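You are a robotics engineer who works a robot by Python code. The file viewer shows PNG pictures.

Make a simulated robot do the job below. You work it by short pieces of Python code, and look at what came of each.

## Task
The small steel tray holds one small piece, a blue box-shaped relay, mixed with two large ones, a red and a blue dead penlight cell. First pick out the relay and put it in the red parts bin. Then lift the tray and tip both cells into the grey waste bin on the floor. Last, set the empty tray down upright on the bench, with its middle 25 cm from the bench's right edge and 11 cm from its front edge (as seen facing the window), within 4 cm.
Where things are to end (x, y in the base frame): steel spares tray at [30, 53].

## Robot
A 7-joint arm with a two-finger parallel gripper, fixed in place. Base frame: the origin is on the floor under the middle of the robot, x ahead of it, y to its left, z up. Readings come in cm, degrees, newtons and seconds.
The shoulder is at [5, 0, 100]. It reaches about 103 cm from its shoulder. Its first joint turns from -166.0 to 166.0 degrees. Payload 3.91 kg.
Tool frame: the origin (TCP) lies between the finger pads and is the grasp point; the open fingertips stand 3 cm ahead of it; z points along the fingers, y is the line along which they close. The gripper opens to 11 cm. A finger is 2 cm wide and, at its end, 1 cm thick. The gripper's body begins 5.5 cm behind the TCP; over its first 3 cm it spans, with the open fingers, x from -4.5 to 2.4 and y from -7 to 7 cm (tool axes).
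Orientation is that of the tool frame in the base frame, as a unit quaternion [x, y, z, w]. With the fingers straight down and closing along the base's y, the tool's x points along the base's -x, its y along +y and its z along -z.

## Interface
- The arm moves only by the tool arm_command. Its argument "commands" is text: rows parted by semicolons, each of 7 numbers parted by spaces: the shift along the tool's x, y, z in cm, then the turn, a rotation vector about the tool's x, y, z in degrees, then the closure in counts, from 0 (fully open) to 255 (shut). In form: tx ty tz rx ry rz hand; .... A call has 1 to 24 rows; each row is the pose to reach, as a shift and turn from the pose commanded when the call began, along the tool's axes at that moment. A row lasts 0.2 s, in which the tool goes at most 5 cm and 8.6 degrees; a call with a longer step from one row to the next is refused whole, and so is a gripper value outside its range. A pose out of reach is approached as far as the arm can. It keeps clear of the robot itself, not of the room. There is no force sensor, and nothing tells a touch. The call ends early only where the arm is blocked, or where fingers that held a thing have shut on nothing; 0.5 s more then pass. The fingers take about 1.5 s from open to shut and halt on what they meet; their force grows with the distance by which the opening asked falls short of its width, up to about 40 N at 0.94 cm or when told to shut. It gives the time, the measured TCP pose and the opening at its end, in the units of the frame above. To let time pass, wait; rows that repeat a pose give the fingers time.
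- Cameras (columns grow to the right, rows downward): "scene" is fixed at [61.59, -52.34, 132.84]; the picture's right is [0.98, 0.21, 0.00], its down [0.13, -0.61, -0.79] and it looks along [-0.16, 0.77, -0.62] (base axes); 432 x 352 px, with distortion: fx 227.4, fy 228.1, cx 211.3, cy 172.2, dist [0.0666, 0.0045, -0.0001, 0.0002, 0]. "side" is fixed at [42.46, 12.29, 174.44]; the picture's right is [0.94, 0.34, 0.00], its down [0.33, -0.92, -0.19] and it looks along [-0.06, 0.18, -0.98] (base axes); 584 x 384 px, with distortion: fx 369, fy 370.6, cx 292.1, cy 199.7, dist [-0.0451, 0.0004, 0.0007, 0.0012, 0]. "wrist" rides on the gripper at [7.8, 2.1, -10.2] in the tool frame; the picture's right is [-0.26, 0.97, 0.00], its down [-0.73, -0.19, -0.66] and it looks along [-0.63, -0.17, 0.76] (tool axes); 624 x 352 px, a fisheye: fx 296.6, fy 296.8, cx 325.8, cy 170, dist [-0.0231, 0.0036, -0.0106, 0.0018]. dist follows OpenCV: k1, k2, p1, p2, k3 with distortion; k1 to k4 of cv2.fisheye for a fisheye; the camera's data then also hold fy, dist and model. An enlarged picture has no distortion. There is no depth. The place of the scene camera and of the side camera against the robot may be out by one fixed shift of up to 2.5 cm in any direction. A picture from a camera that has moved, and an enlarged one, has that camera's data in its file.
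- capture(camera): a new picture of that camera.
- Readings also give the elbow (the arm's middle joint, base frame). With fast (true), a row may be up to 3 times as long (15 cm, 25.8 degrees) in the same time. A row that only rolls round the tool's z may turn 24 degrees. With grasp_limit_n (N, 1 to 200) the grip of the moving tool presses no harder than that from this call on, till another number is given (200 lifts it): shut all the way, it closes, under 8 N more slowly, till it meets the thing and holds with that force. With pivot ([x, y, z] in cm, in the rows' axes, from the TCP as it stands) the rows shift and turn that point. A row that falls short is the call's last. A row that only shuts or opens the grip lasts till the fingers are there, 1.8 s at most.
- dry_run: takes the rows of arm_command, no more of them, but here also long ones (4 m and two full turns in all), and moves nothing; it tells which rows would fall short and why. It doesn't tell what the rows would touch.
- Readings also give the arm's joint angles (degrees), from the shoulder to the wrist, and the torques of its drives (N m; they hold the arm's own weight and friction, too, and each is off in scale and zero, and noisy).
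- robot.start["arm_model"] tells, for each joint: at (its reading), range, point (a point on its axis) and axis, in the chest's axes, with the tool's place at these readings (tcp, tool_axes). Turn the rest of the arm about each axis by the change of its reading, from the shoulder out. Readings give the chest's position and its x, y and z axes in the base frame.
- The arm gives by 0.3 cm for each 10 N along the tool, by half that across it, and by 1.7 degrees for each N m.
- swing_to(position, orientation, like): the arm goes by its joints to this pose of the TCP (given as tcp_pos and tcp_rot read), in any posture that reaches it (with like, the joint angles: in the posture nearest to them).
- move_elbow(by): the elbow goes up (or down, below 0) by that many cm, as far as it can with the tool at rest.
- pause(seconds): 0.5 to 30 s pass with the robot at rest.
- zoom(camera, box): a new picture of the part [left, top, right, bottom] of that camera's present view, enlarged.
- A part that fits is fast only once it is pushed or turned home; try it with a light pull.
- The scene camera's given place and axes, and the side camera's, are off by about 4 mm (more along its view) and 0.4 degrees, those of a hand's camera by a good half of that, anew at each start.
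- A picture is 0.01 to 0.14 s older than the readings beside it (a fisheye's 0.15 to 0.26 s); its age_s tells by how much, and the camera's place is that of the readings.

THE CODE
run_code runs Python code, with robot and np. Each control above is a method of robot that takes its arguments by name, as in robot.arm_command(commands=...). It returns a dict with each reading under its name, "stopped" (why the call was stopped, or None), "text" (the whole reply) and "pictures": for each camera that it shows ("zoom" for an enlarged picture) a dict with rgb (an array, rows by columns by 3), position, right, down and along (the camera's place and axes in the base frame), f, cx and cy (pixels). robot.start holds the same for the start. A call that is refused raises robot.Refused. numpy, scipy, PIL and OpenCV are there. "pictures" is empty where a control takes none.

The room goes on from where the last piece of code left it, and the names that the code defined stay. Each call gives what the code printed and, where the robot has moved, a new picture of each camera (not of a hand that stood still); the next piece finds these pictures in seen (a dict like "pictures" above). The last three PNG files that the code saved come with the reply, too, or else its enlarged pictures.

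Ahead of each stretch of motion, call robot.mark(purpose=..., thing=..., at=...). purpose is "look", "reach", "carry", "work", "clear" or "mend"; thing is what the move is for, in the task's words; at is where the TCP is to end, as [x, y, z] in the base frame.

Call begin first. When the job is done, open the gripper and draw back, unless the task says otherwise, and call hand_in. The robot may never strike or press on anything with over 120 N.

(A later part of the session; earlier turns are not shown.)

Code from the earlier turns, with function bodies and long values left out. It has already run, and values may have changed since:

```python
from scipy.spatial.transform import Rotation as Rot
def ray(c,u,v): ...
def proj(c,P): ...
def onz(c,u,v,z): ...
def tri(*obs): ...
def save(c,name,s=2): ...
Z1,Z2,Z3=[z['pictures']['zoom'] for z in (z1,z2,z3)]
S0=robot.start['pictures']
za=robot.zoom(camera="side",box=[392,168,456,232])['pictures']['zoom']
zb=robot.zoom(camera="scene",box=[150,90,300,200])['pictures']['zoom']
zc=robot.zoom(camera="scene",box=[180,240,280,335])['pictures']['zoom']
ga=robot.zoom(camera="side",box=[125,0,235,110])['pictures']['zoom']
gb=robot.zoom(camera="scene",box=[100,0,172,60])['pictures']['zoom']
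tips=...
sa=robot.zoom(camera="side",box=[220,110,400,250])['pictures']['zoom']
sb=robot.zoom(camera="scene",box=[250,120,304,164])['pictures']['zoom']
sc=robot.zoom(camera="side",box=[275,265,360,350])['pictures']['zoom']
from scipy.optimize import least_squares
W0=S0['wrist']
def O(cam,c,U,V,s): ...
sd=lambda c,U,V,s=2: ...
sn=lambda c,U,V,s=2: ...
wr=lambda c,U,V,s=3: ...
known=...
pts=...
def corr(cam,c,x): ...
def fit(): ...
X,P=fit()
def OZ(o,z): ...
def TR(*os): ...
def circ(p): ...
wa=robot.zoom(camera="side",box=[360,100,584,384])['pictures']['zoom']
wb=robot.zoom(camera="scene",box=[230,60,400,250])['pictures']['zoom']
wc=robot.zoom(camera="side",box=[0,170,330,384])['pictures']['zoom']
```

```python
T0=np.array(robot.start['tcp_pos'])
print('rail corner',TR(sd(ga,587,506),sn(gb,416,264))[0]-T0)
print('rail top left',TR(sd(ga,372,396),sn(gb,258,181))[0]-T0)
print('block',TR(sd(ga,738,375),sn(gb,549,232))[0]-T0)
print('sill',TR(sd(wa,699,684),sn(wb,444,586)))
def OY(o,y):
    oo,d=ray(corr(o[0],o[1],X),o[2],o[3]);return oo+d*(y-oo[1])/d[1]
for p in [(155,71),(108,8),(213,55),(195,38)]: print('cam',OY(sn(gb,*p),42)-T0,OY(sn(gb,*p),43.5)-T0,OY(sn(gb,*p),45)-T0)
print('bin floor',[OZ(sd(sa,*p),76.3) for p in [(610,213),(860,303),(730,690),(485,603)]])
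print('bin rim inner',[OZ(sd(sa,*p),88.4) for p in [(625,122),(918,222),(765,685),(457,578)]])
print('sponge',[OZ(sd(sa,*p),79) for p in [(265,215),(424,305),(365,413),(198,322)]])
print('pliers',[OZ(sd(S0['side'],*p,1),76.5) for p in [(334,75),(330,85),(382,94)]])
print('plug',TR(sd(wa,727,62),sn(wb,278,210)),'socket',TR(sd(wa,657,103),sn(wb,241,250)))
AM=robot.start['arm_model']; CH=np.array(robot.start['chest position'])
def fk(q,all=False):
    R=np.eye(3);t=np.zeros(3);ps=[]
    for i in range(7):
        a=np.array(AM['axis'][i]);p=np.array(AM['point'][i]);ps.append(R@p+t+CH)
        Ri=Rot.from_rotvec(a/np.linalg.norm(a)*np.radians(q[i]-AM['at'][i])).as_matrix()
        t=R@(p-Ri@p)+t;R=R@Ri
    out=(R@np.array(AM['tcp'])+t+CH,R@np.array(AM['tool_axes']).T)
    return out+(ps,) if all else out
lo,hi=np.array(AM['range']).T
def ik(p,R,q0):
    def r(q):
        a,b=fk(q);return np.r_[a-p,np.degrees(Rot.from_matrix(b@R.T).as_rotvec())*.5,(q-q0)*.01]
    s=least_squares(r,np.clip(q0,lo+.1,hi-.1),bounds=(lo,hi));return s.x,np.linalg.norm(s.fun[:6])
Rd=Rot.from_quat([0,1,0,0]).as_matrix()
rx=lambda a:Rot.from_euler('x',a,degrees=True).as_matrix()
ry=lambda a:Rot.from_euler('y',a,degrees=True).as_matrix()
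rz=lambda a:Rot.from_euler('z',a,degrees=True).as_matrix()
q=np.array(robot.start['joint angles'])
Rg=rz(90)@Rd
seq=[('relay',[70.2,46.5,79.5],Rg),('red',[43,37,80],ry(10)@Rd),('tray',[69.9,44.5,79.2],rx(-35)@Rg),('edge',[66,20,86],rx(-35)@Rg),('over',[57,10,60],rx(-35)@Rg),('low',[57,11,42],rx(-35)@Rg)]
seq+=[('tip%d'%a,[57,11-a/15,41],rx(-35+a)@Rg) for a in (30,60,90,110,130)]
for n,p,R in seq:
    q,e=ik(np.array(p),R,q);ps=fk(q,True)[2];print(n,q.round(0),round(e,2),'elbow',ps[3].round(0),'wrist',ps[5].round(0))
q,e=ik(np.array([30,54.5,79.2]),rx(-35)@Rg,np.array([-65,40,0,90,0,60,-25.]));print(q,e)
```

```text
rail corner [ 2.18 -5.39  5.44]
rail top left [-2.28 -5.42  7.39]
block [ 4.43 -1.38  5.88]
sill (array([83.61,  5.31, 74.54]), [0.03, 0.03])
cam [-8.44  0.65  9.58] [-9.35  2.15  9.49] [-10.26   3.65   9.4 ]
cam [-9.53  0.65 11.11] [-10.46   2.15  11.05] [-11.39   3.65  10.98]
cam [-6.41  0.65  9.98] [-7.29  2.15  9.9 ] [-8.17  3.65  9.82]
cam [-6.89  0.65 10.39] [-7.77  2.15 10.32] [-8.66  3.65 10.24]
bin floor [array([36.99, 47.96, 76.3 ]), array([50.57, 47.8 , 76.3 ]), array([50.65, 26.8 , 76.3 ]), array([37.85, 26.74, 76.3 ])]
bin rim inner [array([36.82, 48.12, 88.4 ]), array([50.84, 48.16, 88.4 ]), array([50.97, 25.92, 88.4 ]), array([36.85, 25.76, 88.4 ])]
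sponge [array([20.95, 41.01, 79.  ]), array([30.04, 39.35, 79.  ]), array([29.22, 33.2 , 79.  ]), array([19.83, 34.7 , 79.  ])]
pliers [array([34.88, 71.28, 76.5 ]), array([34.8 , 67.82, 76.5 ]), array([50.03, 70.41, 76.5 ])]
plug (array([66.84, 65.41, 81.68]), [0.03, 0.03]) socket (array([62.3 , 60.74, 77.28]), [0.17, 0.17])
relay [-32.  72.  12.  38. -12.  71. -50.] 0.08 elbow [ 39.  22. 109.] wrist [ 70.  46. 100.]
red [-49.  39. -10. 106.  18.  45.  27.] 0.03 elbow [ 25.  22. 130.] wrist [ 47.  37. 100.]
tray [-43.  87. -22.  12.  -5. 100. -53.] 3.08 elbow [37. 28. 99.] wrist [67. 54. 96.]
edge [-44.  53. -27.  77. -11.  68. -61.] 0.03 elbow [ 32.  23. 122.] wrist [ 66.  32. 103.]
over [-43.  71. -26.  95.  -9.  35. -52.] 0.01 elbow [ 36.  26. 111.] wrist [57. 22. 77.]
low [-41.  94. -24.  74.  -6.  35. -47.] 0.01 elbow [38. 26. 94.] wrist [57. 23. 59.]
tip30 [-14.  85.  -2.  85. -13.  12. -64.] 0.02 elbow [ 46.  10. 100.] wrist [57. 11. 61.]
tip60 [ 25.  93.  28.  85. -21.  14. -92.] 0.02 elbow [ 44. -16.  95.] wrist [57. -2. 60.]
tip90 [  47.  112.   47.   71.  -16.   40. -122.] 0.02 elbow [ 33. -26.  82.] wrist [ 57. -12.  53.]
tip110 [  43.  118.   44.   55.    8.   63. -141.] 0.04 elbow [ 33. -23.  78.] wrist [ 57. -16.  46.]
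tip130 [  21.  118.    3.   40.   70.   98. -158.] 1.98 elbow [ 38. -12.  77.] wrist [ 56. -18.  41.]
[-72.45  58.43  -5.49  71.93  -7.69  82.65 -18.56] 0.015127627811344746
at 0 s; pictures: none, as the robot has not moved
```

```python
from scipy.interpolate import CubicSpline, PchipInterpolator
from scipy.spatial.transform import Slerp
cmd={'p':np.array(robot.start['tcp_pos'],float),'R':Rd.copy(),'h':0}
def rows_of(poses):
    out=[]
    for p,R,h in poses:
        t=cmd['R'].T@(np.array(p,float)-cmd['p']); r=np.degrees(Rot.from_matrix(cmd['R'].T@R).as_rotvec())
        out.append(' '.join('%.3f'%v for v in (*t,*r))+' %d'%round(h))
    return '; '.join(out)
def dry(poses): return robot.dry_run(commands=rows_of(poses))['text']
def pourR(az,th): return rz(az)@ry(-th)@Rg
for az in (0,25,45,60,80):
  for z in (44,48,52):
    q=np.array([-5,75,0,90,0,15,-85.-az]);
    for th in (0,30,60,90,105,115):
        q,e=ik(np.array([56,5,z]),pourR(az,th),q)
    ps=fk(q,True)[2]
    print(az,z,q.round(0),round(e,2),ps[3].round(0),ps[5].round(0))
    print('   ',dry([([70,45,90],Rg,0),([62,15,85],pourR(az/2,0),0),([56,5,z],pourR(az,0),0)]+[([56,5,z],pourR(az,t),0) for t in (30,60,90,100,110,120)]))
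```

```text
0 44 [ -26.  118.  -13.   73.   39. -115.  -72.] 2.22 [37. 14. 77.] [37.  6. 38.]
    would fall short: row 9 (row 9: joint 2, 6 at its end (1 is at the shoulder); short by 0.2 cm and 12.0 degrees; no clear posture reaches the last pose from here; it does with the tool turned by [5.0, 11.0, -9.0] degrees about the base axes)
0 48 [ -32.  117.  -18.   77.   49. -115.  -66.] 0.01 [36. 18. 77.] [37.  5. 39.]
    would fall short: row 9 (row 9: joint 2, 6 at its end (1 is at the shoulder); short by 0.1 cm and 3.0 degrees; no clear posture reaches the last pose from here; it does with the tool turned by [8.0, 0.0, -13.0] degrees about the base axes)
0 52 [ -35.  113.  -19.   86.   52. -115.  -61.] 0.01 [36. 20. 81.] [37.  5. 43.]
    every row is in reach
25 44 [  13.  118.    7.   70.  -45. -115. -101.] 1.37 [39. -7. 77.] [39. -3. 37.]
    would fall short: row 9 (row 9: joint 2, 6 at its end (1 is at the shoulder); short by 0.1 cm and 10.0 degrees; no clear posture reaches the last pose from here; it does with the tool turned by [0.0, 12.0, -9.0] degrees about the base axes)
25 48 [  20.  115.   12.   75.  -56. -113. -107.] 0.0 [ 39. -12.  79.] [39. -3. 39.]
    every row is in reach
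25 52 [  21.  110.   13.   84.  -57. -114. -110.] 0.0 [ 41. -13.  82.] [39. -3. 43.]
    every row is in reach
45 44 [  13.  118.    1.   63.  -59. -113.  -91.] 1.26 [39. -8. 77.] [43. -8. 37.]
    would fall short: row 9 (row 9: joint 2 at its end (1 is at the shoulder); short by 0.1 cm and 11.0 degrees; no clear posture reaches the last pose from here; it does with the tool turned by [-4.0, 11.0, -9.0] degrees about the base axes)
45 48 [ 35. 118.  22.  69. -92. -95. -99.] 0.02 [ 35. -19.  77.] [43. -8. 39.]
    every row is in reach
45 52 [  42.  115.   27.   78.  -98.  -89. -101.] 0.01 [ 33. -23.  79.] [43. -8. 43.]
    every row is in reach
60 44 [  16.  118.    1.   57.  -74. -111.  -85.] 1.76 [ 39. -10.  77.] [ 46. -11.  37.]
    would fall short: row 9 (row 9: joint 2 at its end (1 is at the shoulder); short by 0.1 cm and 13.0 degrees; no clear posture reaches the last pose from here; it does with the tool turned by [-7.0, 10.0, -9.0] degrees about the base axes)
60 48 [  34.  118.   22.   61. -103.  -96.  -86.] 0.01 [ 35. -18.  77.] [ 47. -11.  39.]
    every row is in reach
60 52 [  39.  113.   26.   71. -108.  -90.  -89.] 0.01 [ 35. -22.  80.] [ 47. -11.  43.]
    every row is in reach
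80 44 [  72.  118.   62.   96.  -34.   36. -172.] 26.39 [ 19. -33.  79.] [ 50. -14.  62.]
    would fall short: row 5, 6, 7, 8, 9 (row 5: joint 2, 7 at its end (1 is at the shoulder); short by 0.1 cm and 12.0 degrees; no clear posture reaches the last pose from here; it does with the tool turned by [-19.0, 14.0, -18.0] degrees about the base axes)
80 48 [  73.  118.   64.   98.  -33.   39. -172.] 24.55 [ 19. -34.  79.] [ 50. -14.  64.]
    would fall short: row 5, 6, 7, 8, 9 (row 5: joint 2, 7 at its end (1 is at the shoulder); short by 0.2 cm and 6.0 degrees; no clear posture reaches the last pose from here; it does with the tool turned by [1.0, 7.0, -13.0] degrees about the base axes)
80 52 [  75.  118.   66.  100.  -31.   40. -172.] 22.74 [ 18. -34.  79.] [ 51. -15.  66.]
    would fall short: row 6, 7, 8, 9 (row 6: joint 2, 7 at its end (1 is at the shoulder); short by 0.2 cm and 45.0 degrees; another posture of the arm reaches the last pose)
at 0 s; pictures: scene, wrist, side
```

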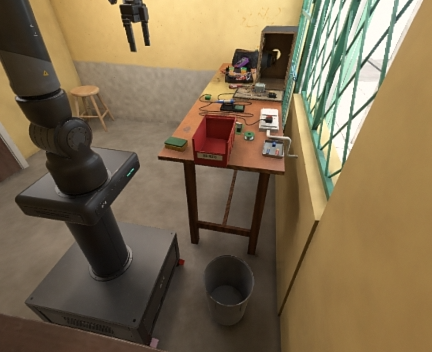

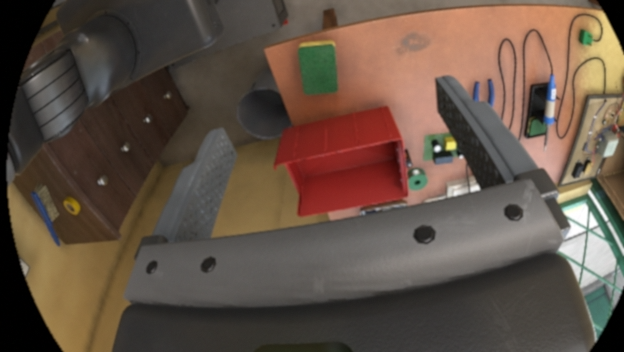

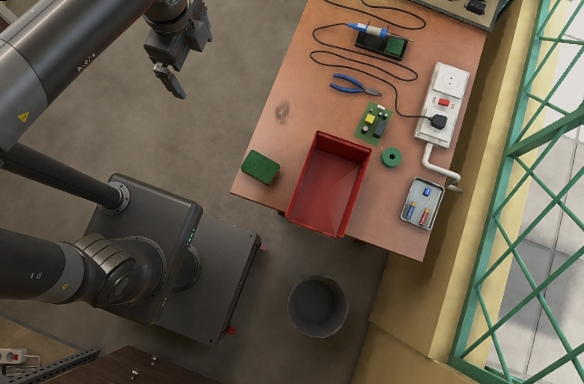

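```python
def cnt(w): return 255*(1-w/11.)
def plan(vias,n=None,hs=None,vmax=4.2,wmax=7.5,ramp=0.3):
    # vias: list of (p,R); smooth path from the commanded pose
    Ps=np.array([cmd['p']]+[np.array(v[0],float) for v in vias]);Rs=[cmd['R']]+[v[1] for v in vias]
    d=[max(np.linalg.norm(Ps[i+1]-Ps[i])/vmax,np.degrees(Rot.from_matrix(Rs[i].T@Rs[i+1]).magnitude())/wmax,1e-3) for i in range(len(vias))]
    s=np.r_[0,np.cumsum(d)]
    f=PchipInterpolator(s,Ps);sl=Slerp(s,Rot.from_matrix(np.array(Rs)))
    if n is None:n=max(3,int(np.ceil(s[-1]/(1-ramp))))
    tt=np.linspace(0,1,2001);v=np.clip(np.minimum(tt,1-tt)/ramp,0,1);v=.5*v+.5*(.5-.5*np.cos(np.pi*v));c=np.cumsum(v);c/=c[-1]
    u=np.clip(np.interp(np.arange(1,n+1)/n,tt,c)*s[-1],0,s[-1])
    H=[cmd['h']]*n if hs is None else np.interp(u,s,[cmd['h']]+list(hs))
    return [(f(a),sl(a).as_matrix(),h) for a,h in zip(u,H)]
def steps(poses):
    pp=[(cmd['p'],cmd['R'],0)]+list(poses)
    return len(poses),max(np.linalg.norm(a[0]-b[0]) for a,b in zip(pp,pp[1:])),max(np.degrees(Rot.from_matrix(a[1].T@b[1]).magnitude()) for a,b in zip(pp,pp[1:]))
def go(poses,**kw):
    global last
    n,a,b=steps(poses);assert a<4.99 and b<8.59,(n,a,b)
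    for i in range(0,len(poses),24):
        ch=poses[i:i+24]
        last=robot.arm_command(commands=rows_of(ch),**kw)
        cmd.update(p=np.array(ch[-1][0],float),R=ch[-1][1],h=ch[-1][2])
        if last['stopped']: print('STOPPED',last['text']);return False
    print({k:last[k] for k in('t','tcp_pos','tcp_rot','width','joint angles','joint torques','elbow')})
    print('err',np.array(last['tcp_pos'])-cmd['p'],np.degrees((Rot.from_quat(last['tcp_rot'])*Rot.from_matrix(cmd['R']).inv()).as_rotvec()))
    return True
Rr=rz(84.5)@Rd
pl=plan([([45,44.5,106],rz(50)@Rd),([66,46.2,93],rz(82)@Rd),([70.25,46.5,84.5],Rr)],n=24,hs=[90,cnt(3.6),cnt(3.6)])
print(steps(pl),dry(pl))
robot.mark(purpose="reach",thing="blue relay",at=[70.25,46.5,79.6])
go(pl)
w1=robot.capture(camera='wrist')['pictures']['wrist'];w1['R']=Rot.from_quat(last['tcp_rot']).as_matrix();L1=last
s1=robot.zoom(camera="scene",box=[245,105,310,160])['pictures']['zoom']
d1=robot.zoom(camera="side",box=[392,160,472,240])['pictures']['zoom']
save(w1,'a.png',3);save(s1,'b.png',3);save(d1,'c.png')
```

```text
(24, np.float64(4.292172686710243), np.float64(5.963380463251722)) every row is in reach
{'t': 5.3, 'tcp_pos': [70.29, 46.51, 84.5], 'tcp_rot': [-0.672, 0.74, 0.0, -0.001], 'width': 3.72, 'joint angles': [-35.5, 68.6, -0.2, 36.5, 0.3, 74.9, -49.0], 'joint torques': [0.1, -37.27, 0.74, -12.85, 0.04, -0.13, 0.01], 'elbow': [37.89, 23.83, 111.47]}
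err [0.04 0.01 0.  ] [-0.08  0.08 -0.01]
at 5 s; pictures: scene, wrist, side, a.png, b.png, c.png
```

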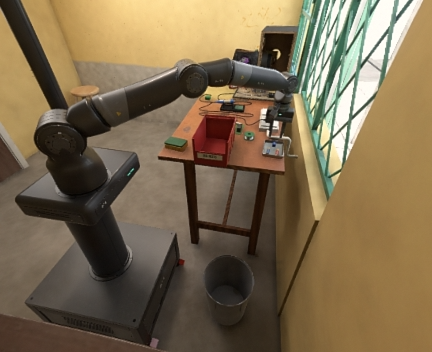

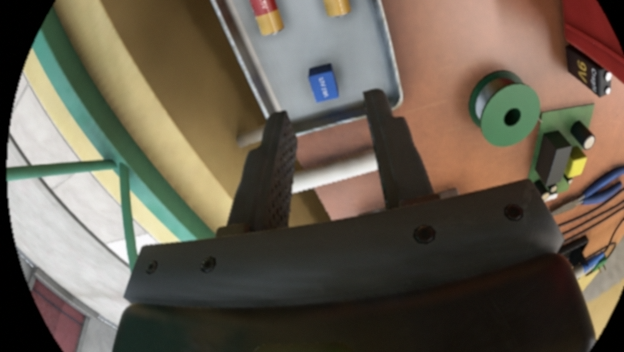

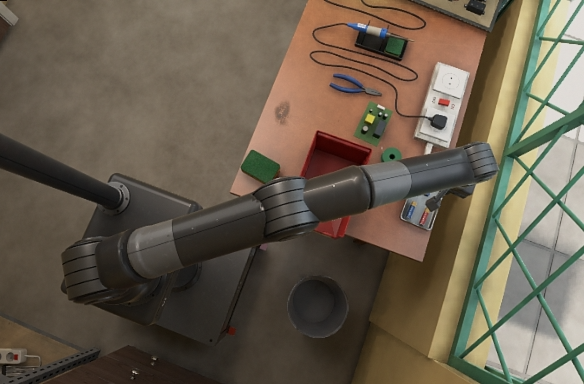

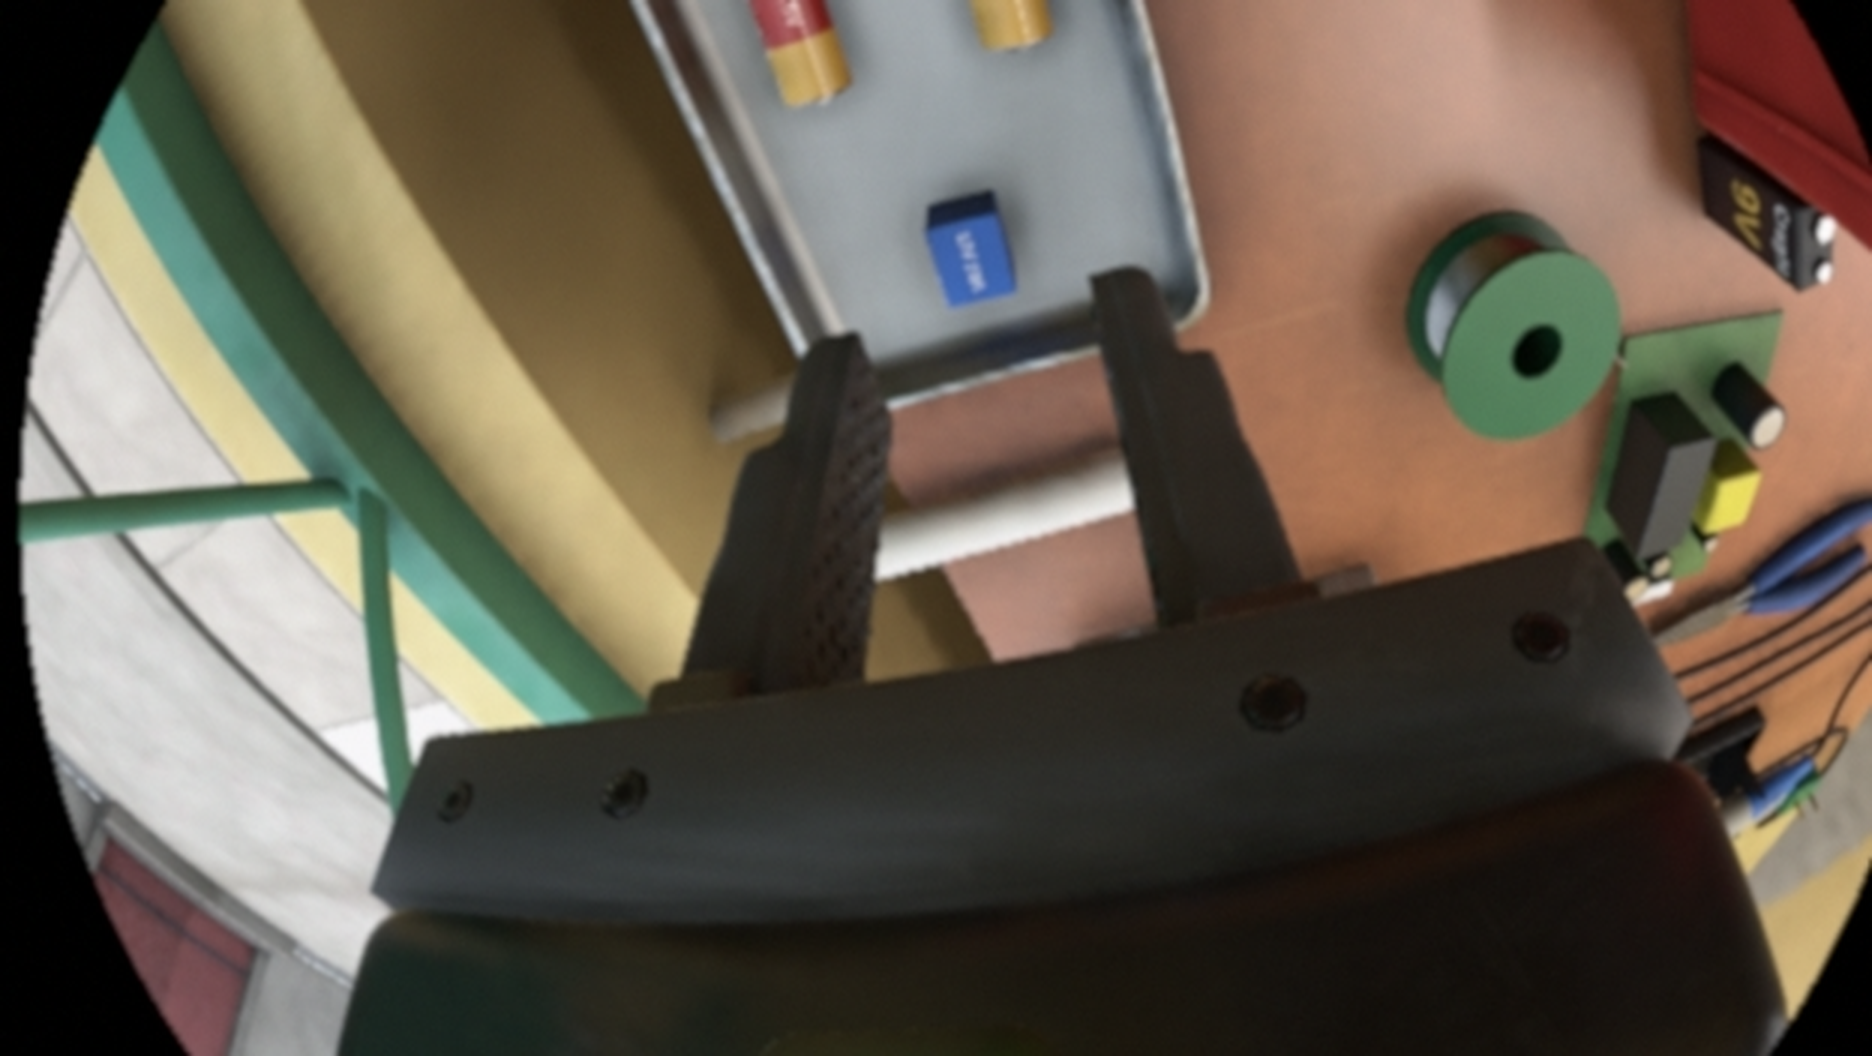

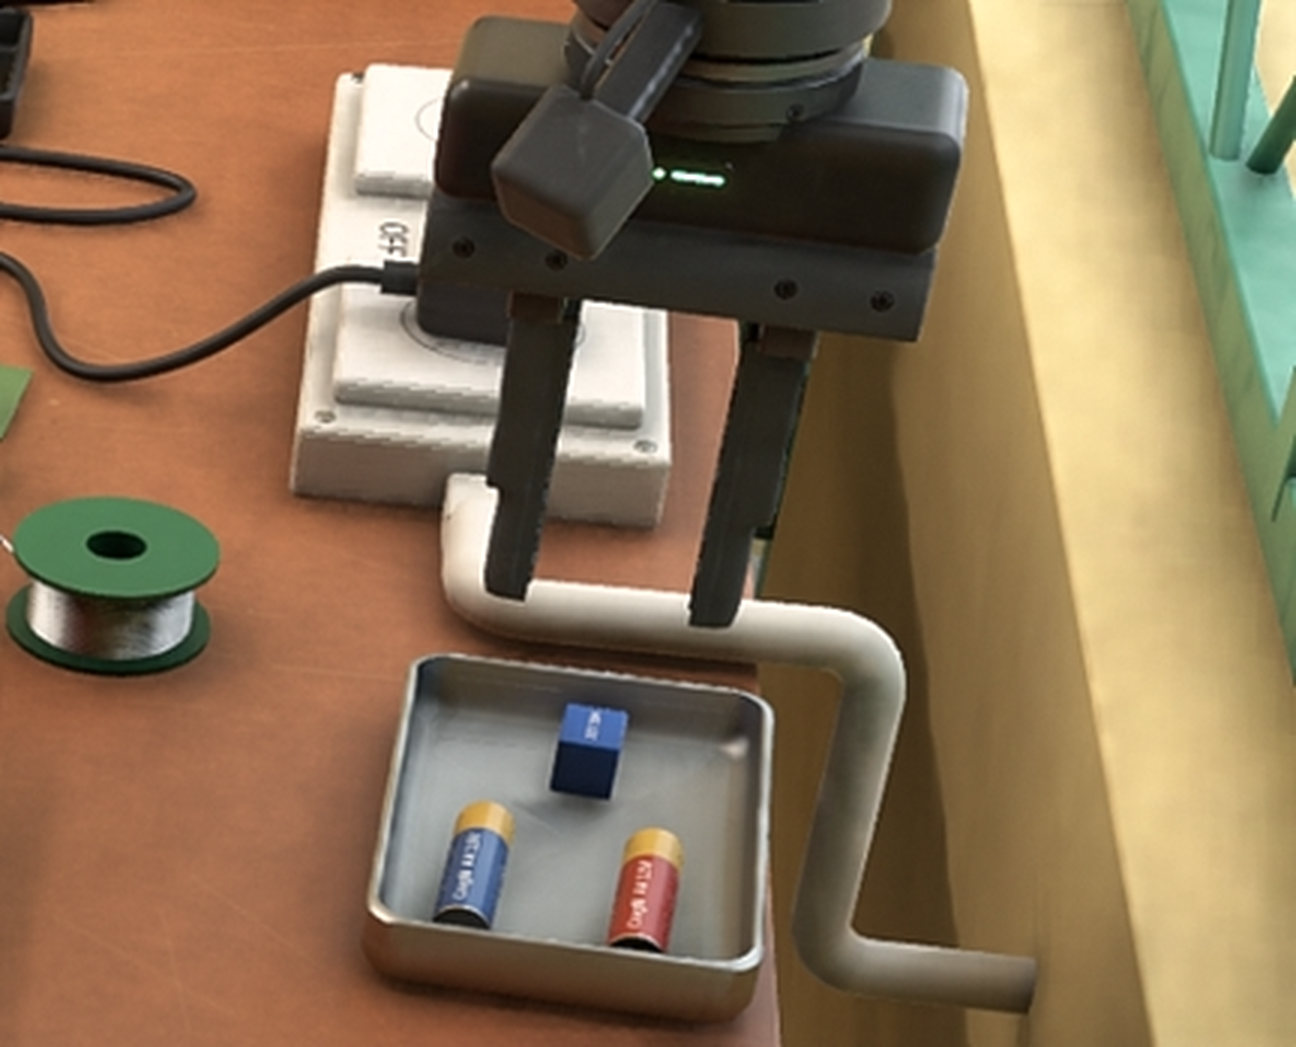

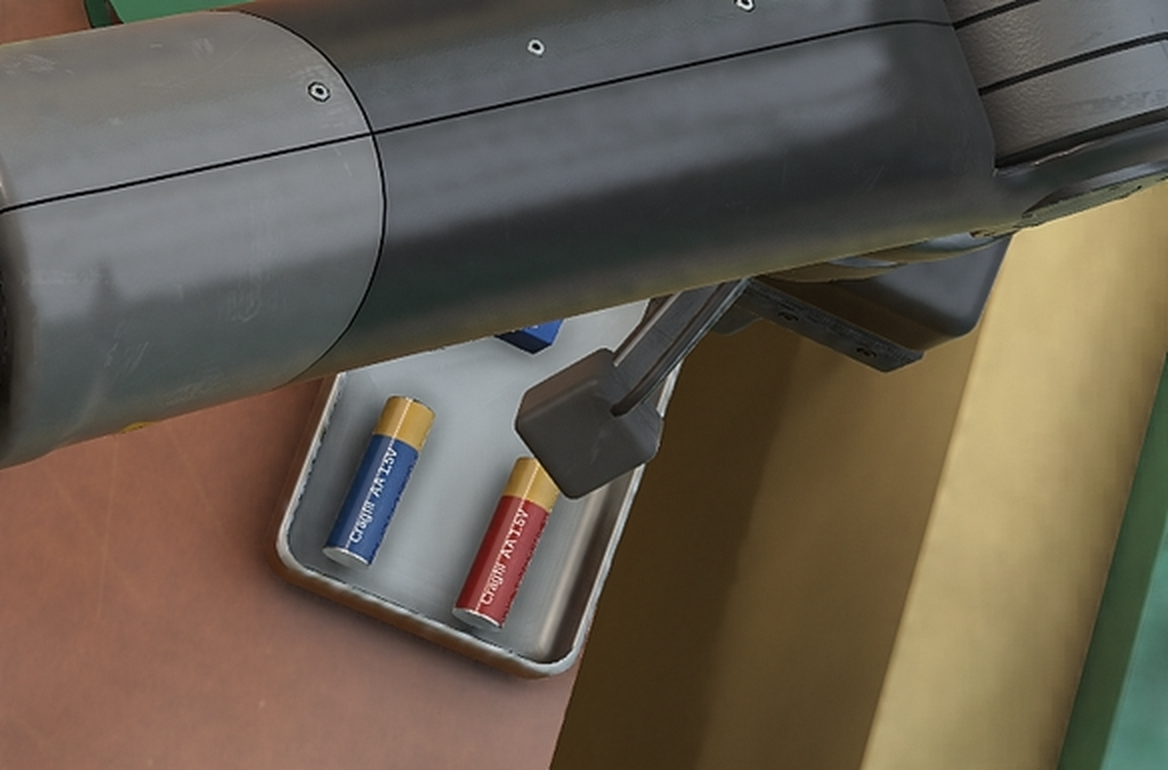

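```python
def tp(L,v): return np.array(L['tcp_pos'])+Rot.from_quat(L['tcp_rot']).apply(v)
hw=L1['width']/2
known+= [(tp(L1,[1,hw,3]),[wr(w1,1090,276),sn(s1,526,599,3)]),(tp(L1,[1,-hw,3]),[wr(w1,856,332),sn(s1,689,624,3)]),(tp(L1,[-1,-hw,3]),[wr(w1,892,420)]),(tips['fLi'],[wr(W0,1305,234)])][:3]
for n,uv in {'r1':(1016,292),'r2':(951,307),'r3':(925,229),'r4':(998,211),'r3b':(928,207),'r4b':(993,190),'spool':(1537,351),'cap':(1768,427),'t1':(1202,313)}.items(): pts[n].append(wr(w1,*uv))
pts['railA']=[wr(w1,428,740),sn(s1,918,341,3),sd(d1,886,373)]
pts['railB']=[wr(w1,1590,538),sn(s1,418,268,3)]
pts['scr1']=[wr(w1,455,801),sn(s1,881,300,3),sd(d1,866,353)]
pts['scr2']=[wr(w1,625,794),sn(s1,785,288,3),sd(d1,788,317)]
pts['pcb1']=[wr(w1,1781,311),sd(sa,822,141),wr(W0,1274,406)]
pts['pcb2']=[wr(w1,1622,336),sd(sa,951,202),wr(W0,1271,480)]
X,P=fit()
print(np.mean([P[k] for k in('r1','r2','r3','r4')],0))
for Pk,os in known:
    for o in os: print(o[0],(proj(corr(o[0],o[1],X),Pk)[0]-o[2:]).round(1),end=' ')
print()
for z in (77.6,77.9):
    print(z,[OZ(wr(w1,*p),z) for p in [(637,5),(790,335),(1141,5),(1198,245),(900,406),(1090,349)]])
```

```text
23.116247303283394 [[-0.28  1.4   1.54]
 [-0.12 -0.01  0.22]
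 [ 0.04 -0.39  0.03]
 [ 0.11  0.08 -0.13]
 [-0.16  0.22  0.21]
 [-0.17 -0.15  0.21]
 [ 0.04 -0.13  0.17]]
r1 [69.86 47.43 77.78] [0.06 0.1  0.16] [0.2, 0.5, 0.2]
r2 [71.27 47.29 77.82] [0.07 0.1  0.16] [0.4, 0.1, 0.4]
r3 [71.08 45.43 77.82] [0.07 0.09 0.15] [0.6, 0.6, 0.4]
r4 [69.62 45.58 77.76] [0.06 0.09 0.15] [0.2, 0.5, 0.5]
r4b [69.69 45.64 76.33] [0.06 0.09 0.15] [0.3, 0.2, 0.2]
r3b [71.13 45.48 76.36] [0.07 0.09 0.15] [0.1, 0.1, 0.1]
bFR [19.06 28.04 75.87] [0.09 0.11 0.16] [0.6, 0.5, 0.4]
bBR [74.97 28.1  75.91] [0.12 0.18 0.22] [0.1, 0.0]
binFL [36.61 48.61 88.24] [0.07 0.11 0.15] [0.9, 0.5, 1.9]
binFR [51.37 48.56 88.31] [0.08 0.1  0.16] [0.1, 0.9, 0.9]
binNL [36.71 25.29 88.6 ] [0.08 0.09 0.14] [0.8, 0.4, 1.7]
binNR [51.42 25.37 88.43] [0.1  0.09 0.15] [1.2, 0.7, 2.1]
spool [58.19 52.4  78.29] [0.07 0.1  0.14] [0.4, 0.6, 0.5, 0.3]
yel [49.05 61.25 77.72] [0.11 0.17 0.33] [0.5, 0.9]
cap [48.6  57.64 78.49] [0.08 0.1  0.14] [0.1, 0.1, 0.1]
t1 [66.21 49.3  77.56] [0.06 0.11 0.15] [0.9, 0.1, 0.8]
t2 [74.64 49.06 77.48] [0.09 0.13 0.16] [1.0, 1.0]
t3 [74.01 36.73 77.65] [0.09 0.11 0.15] [0.1, 0.1]
t4 [65.68 37.01 77.7 ] [0.08 0.11 0.15] [0.8, 0.8]
railA [75.54 43.69 90.07] [0.09 0.09 0.1 ] [0.5, 0.5, 0.4]
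railB [64.54 44.57 90.28] [0.08 0.17 0.13] [0.3, 0.6]
scr1 [74.58 43.69 90.95] [0.08 0.09 0.1 ] [0.2, 0.2, 0.2]
scr2 [72.53 43.93 90.93] [0.08 0.1  0.1 ] [0.4, 0.2, 0.4]
pcb1 [46.22 55.44 76.05] [0.08 0.09 0.15] [0.4, 0.4, 0.4]
pcb2 [53.57 54.72 75.83] [0.08 0.1  0.15] [0.1, 0.4, 0.8]
[70.46 46.43 77.79]
side [ 0.6 -0.9] scene [ 0.5 -0.5] wrist [0.9 0.2] side [0.  0.4] scene [-0.5  0. ] side [0.1 0.1] scene [-0.3  0.2] wrist [ 0.6 -0.6] side [-1.5  2.1] scene [ 0.2 -0.6] scene [-1.  -0.7] wrist [-3.9  0.6] scene [0.7 0.7] wrist [ 1.1 -0.5] scene [-1.   0.1] wrist [1.6 1.3] 
77.6 [array([74.35, 38.73, 77.6 ]), array([74.85, 46.69, 77.6 ]), array([65.64, 42.47, 77.6 ]), array([65.93, 47.71, 77.6 ]), array([73.35, 49.33, 77.6 ]), array([68.83, 49.4 , 77.6 ])]
77.9 [array([74.23, 38.74, 77.9 ]), array([74.72, 46.56, 77.9 ]), array([65.67, 42.42, 77.9 ]), array([65.96, 47.56, 77.9 ]), array([73.25, 49.15, 77.9 ]), array([68.81, 49.22, 77.9 ])]
at 5 s; pictures: none, as the robot has not moved
```

```python
robot.mark(purpose="reach",thing="blue relay",at=[70.42,46.43,79.6])
pl=plan([([70.42,46.43,79.6],Rr)],n=5)
pl+=[(pl[-1][0],Rr,255)]
go(pl,grasp_limit_n=15)
w2=robot.capture(camera='wrist')['pictures']['wrist']
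s2=robot.zoom(camera="scene",box=[245,115,310,170])['pictures']['zoom']
save(w2,'a.png',2);save(s2,'b.png',2)
```

```text
{'t': 9.2, 'tcp_pos': [70.55, 46.65, 79.6], 'tcp_rot': [-0.672, 0.74, 0.0, -0.001], 'width': 1.43, 'joint angles': [-35.4, 72.1, 0.0, 36.3, 0.1, 71.6, -49.0], 'joint torques': [0.04, -37.7, 0.69, -12.78, 0.0, -0.19, 0.01], 'elbow': [38.58, 23.82, 109.16]}
err [0.13 0.22 0.  ] [-0.08  0.08 -0.01]
at 9 s; pictures: scene, wrist, side, a.png, b.png
```

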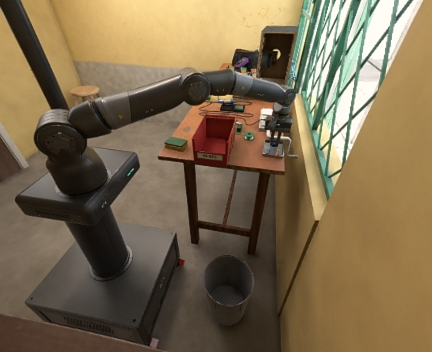

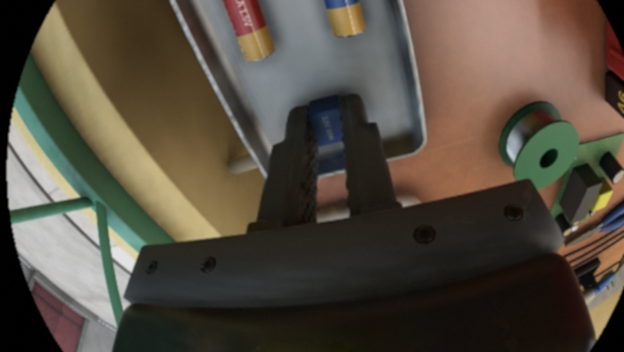

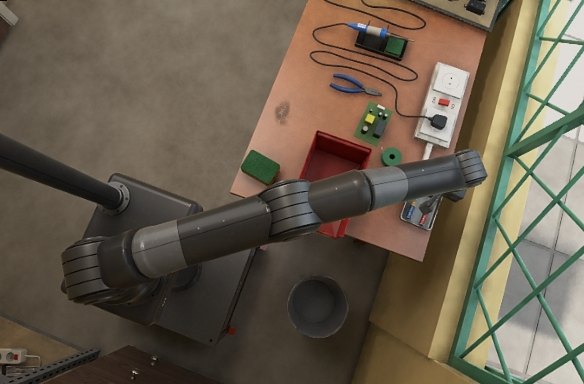

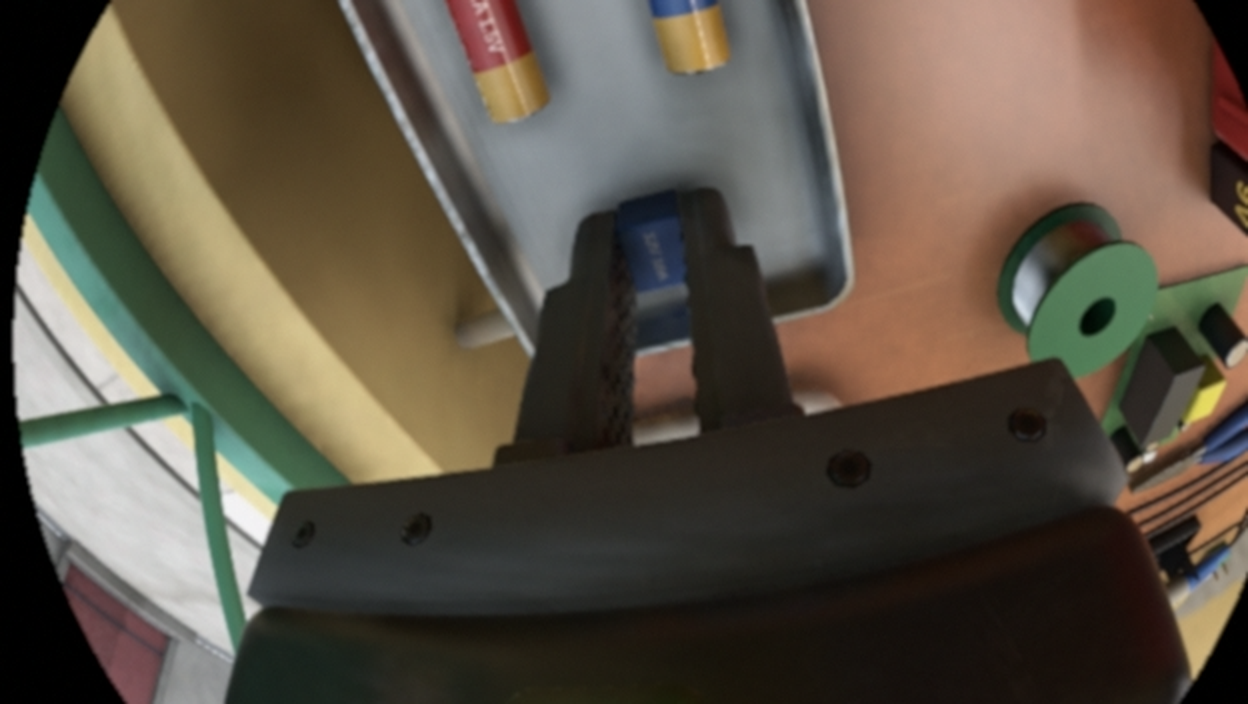

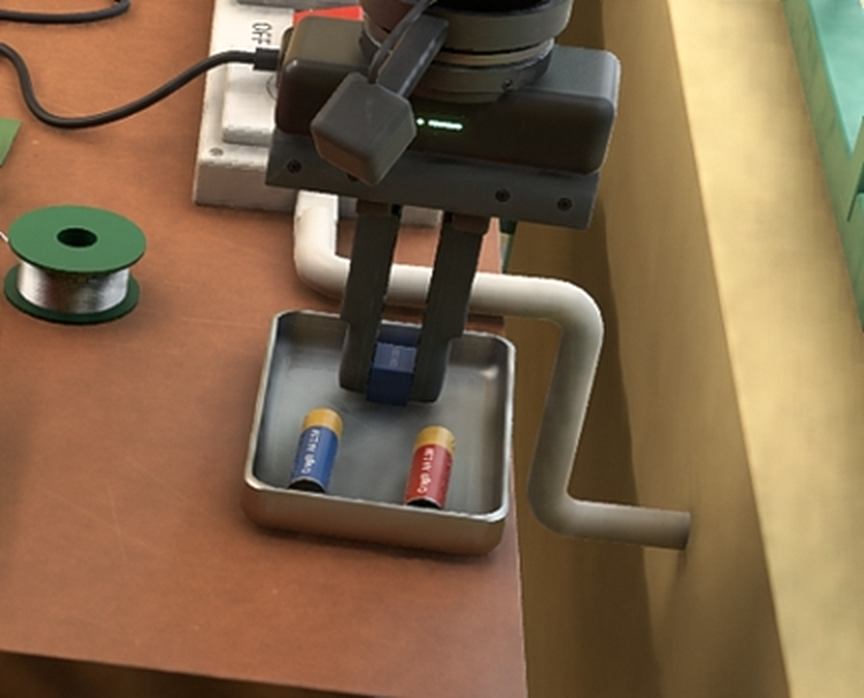

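```python
print('floor corner',TR(sd(sa,610,213),sn(zb,326,303)))
pl=plan([([70.2,46.3,85],Rr),([64,44.5,93.5],rz(86)@Rd),([52,41.2,95.5],rz(89)@Rd),([45,39.3,93],Rg),([44.05,39,87],Rg),([44.05,39,79.9],Rg)],n=22)
print(steps(pl),dry(pl))
for p in pl:print(p[0])
rb=robot.zoom(camera="scene",box=[185,110,245,170])['pictures']['zoom'];save(rb,'a.png',3)
```

```text
floor corner (array([37.17, 47.85, 76.42]), [0.02, 0.02])
(22, np.float64(3.5864080278201067), np.float64(0.7655983823690131)) every row is in reach
[70.42 46.43 79.76]
[70.42 46.43 80.37]
[70.39 46.41 81.54]
[70.31 46.37 83.29]
[70.14 46.27 85.46]
[69.16 45.97 88.2 ]
[67.13 45.38 91.1 ]
[64.69 44.7  93.17]
[62.19 43.99 94.08]
[59.16 43.15 94.78]
[55.87 42.25 95.27]
[52.64 41.38 95.49]
[49.3  40.47 95.14]
[46.04 39.59 93.93]
[44.68 39.2  92.11]
[44.13 39.03 88.76]
[44.05 39.   85.79]
[44.05 39.   83.47]
[44.05 39.   81.74]
[44.05 39.   80.62]
[44.05 39.   80.05]
[44.05 39.   79.9 ]
at 9 s; pictures: scene, wrist, side, a.png
```

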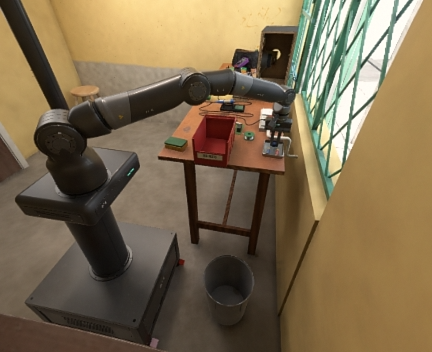

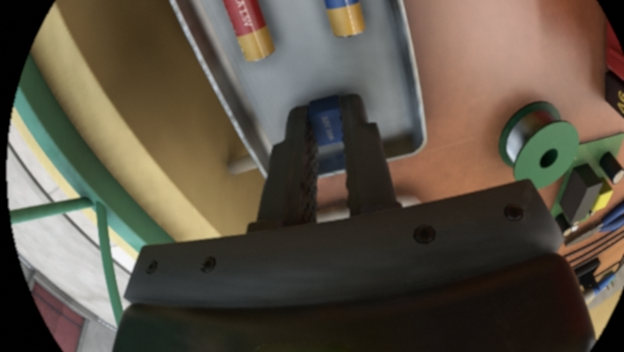

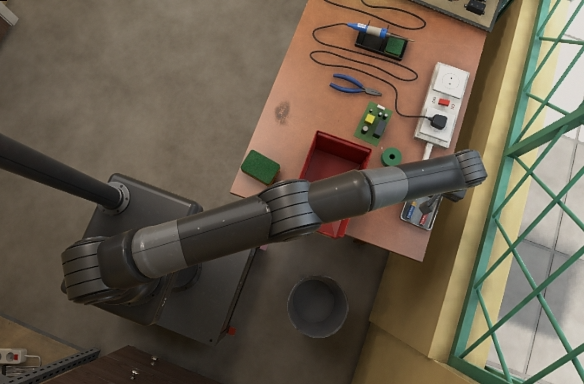

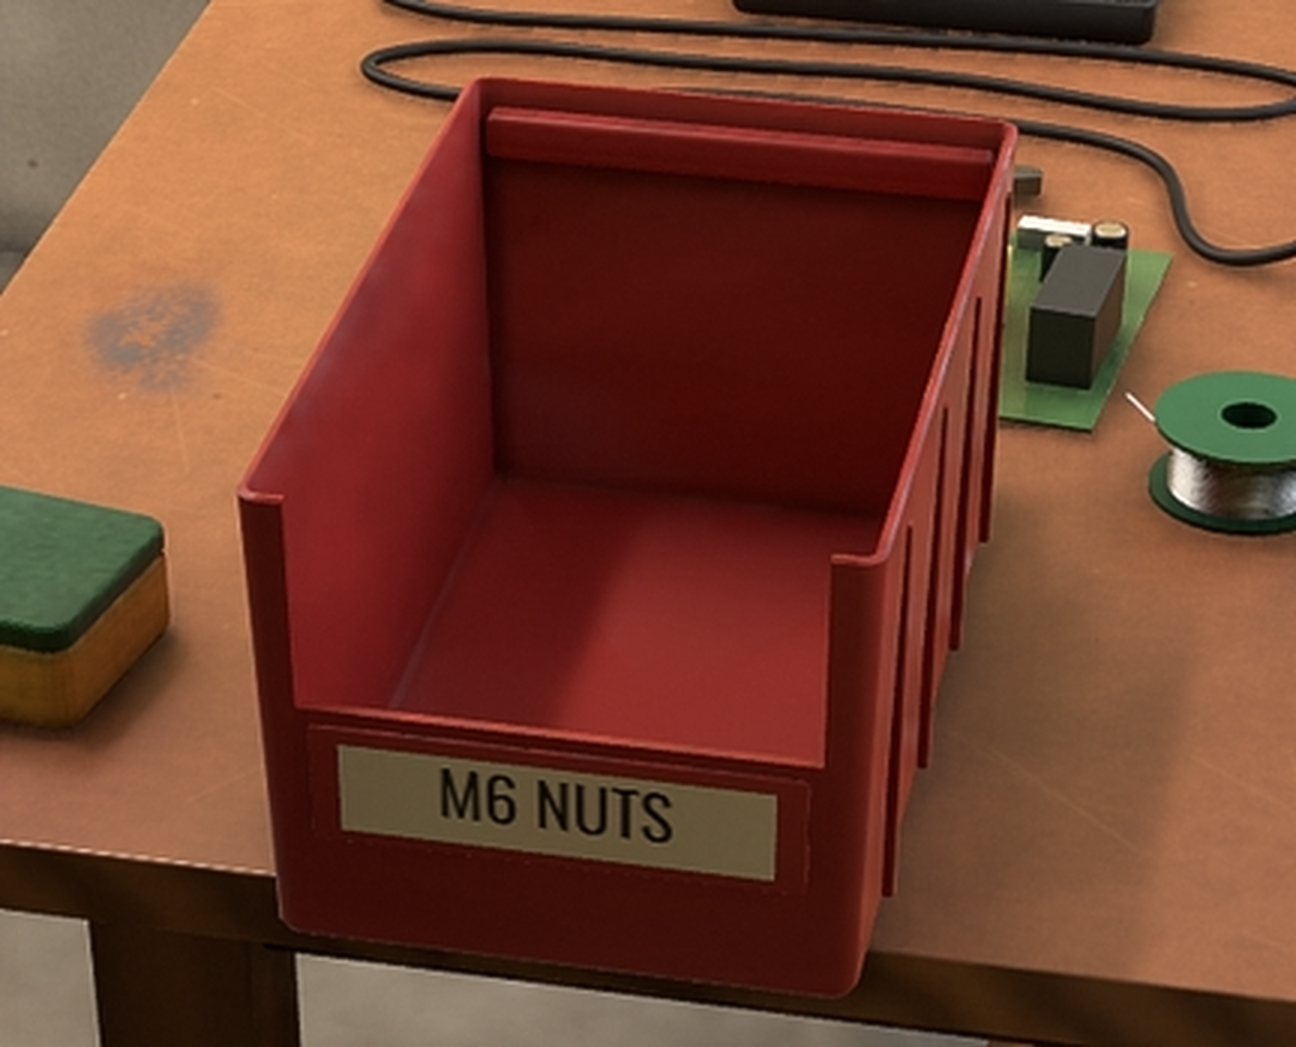

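```python
pl=plan([([70.2,46.3,85],Rr),([64,44.5,93.5],rz(86)@Rd),([52,41.0,95.5],rz(89)@Rd),([45,38.9,93],Rg),([44.05,38.6,88],Rg),([44.05,38.6,79.9],Rg)],n=22)
robot.mark(purpose="carry",thing="blue relay",at=[44.05,38.6,79.9])
go(pl)
w3=robot.capture(camera='wrist')['pictures']['wrist']
s3=robot.zoom(camera="scene",box=[185,100,250,170])['pictures']['zoom']
save(w3,'a.png',2);save(s3,'b.png',3)
```

```text
{'t': 14.3, 'tcp_pos': [44.1, 38.7, 79.96], 'tcp_rot': [0.708, -0.706, 0.0, -0.002], 'width': 1.43, 'joint angles': [-44.3, 37.5, 0.5, 107.5, -0.6, 34.9, -44.9], 'joint torques': [0.33, -25.19, 0.59, -9.06, -0.05, -0.12, 0.01], 'elbow': [25.59, 19.97, 130.87]}
err [0.05 0.1  0.06] [ 0.16 -0.16  0.16]
at 14 s; pictures: scene, wrist, side, a.png, b.png
```

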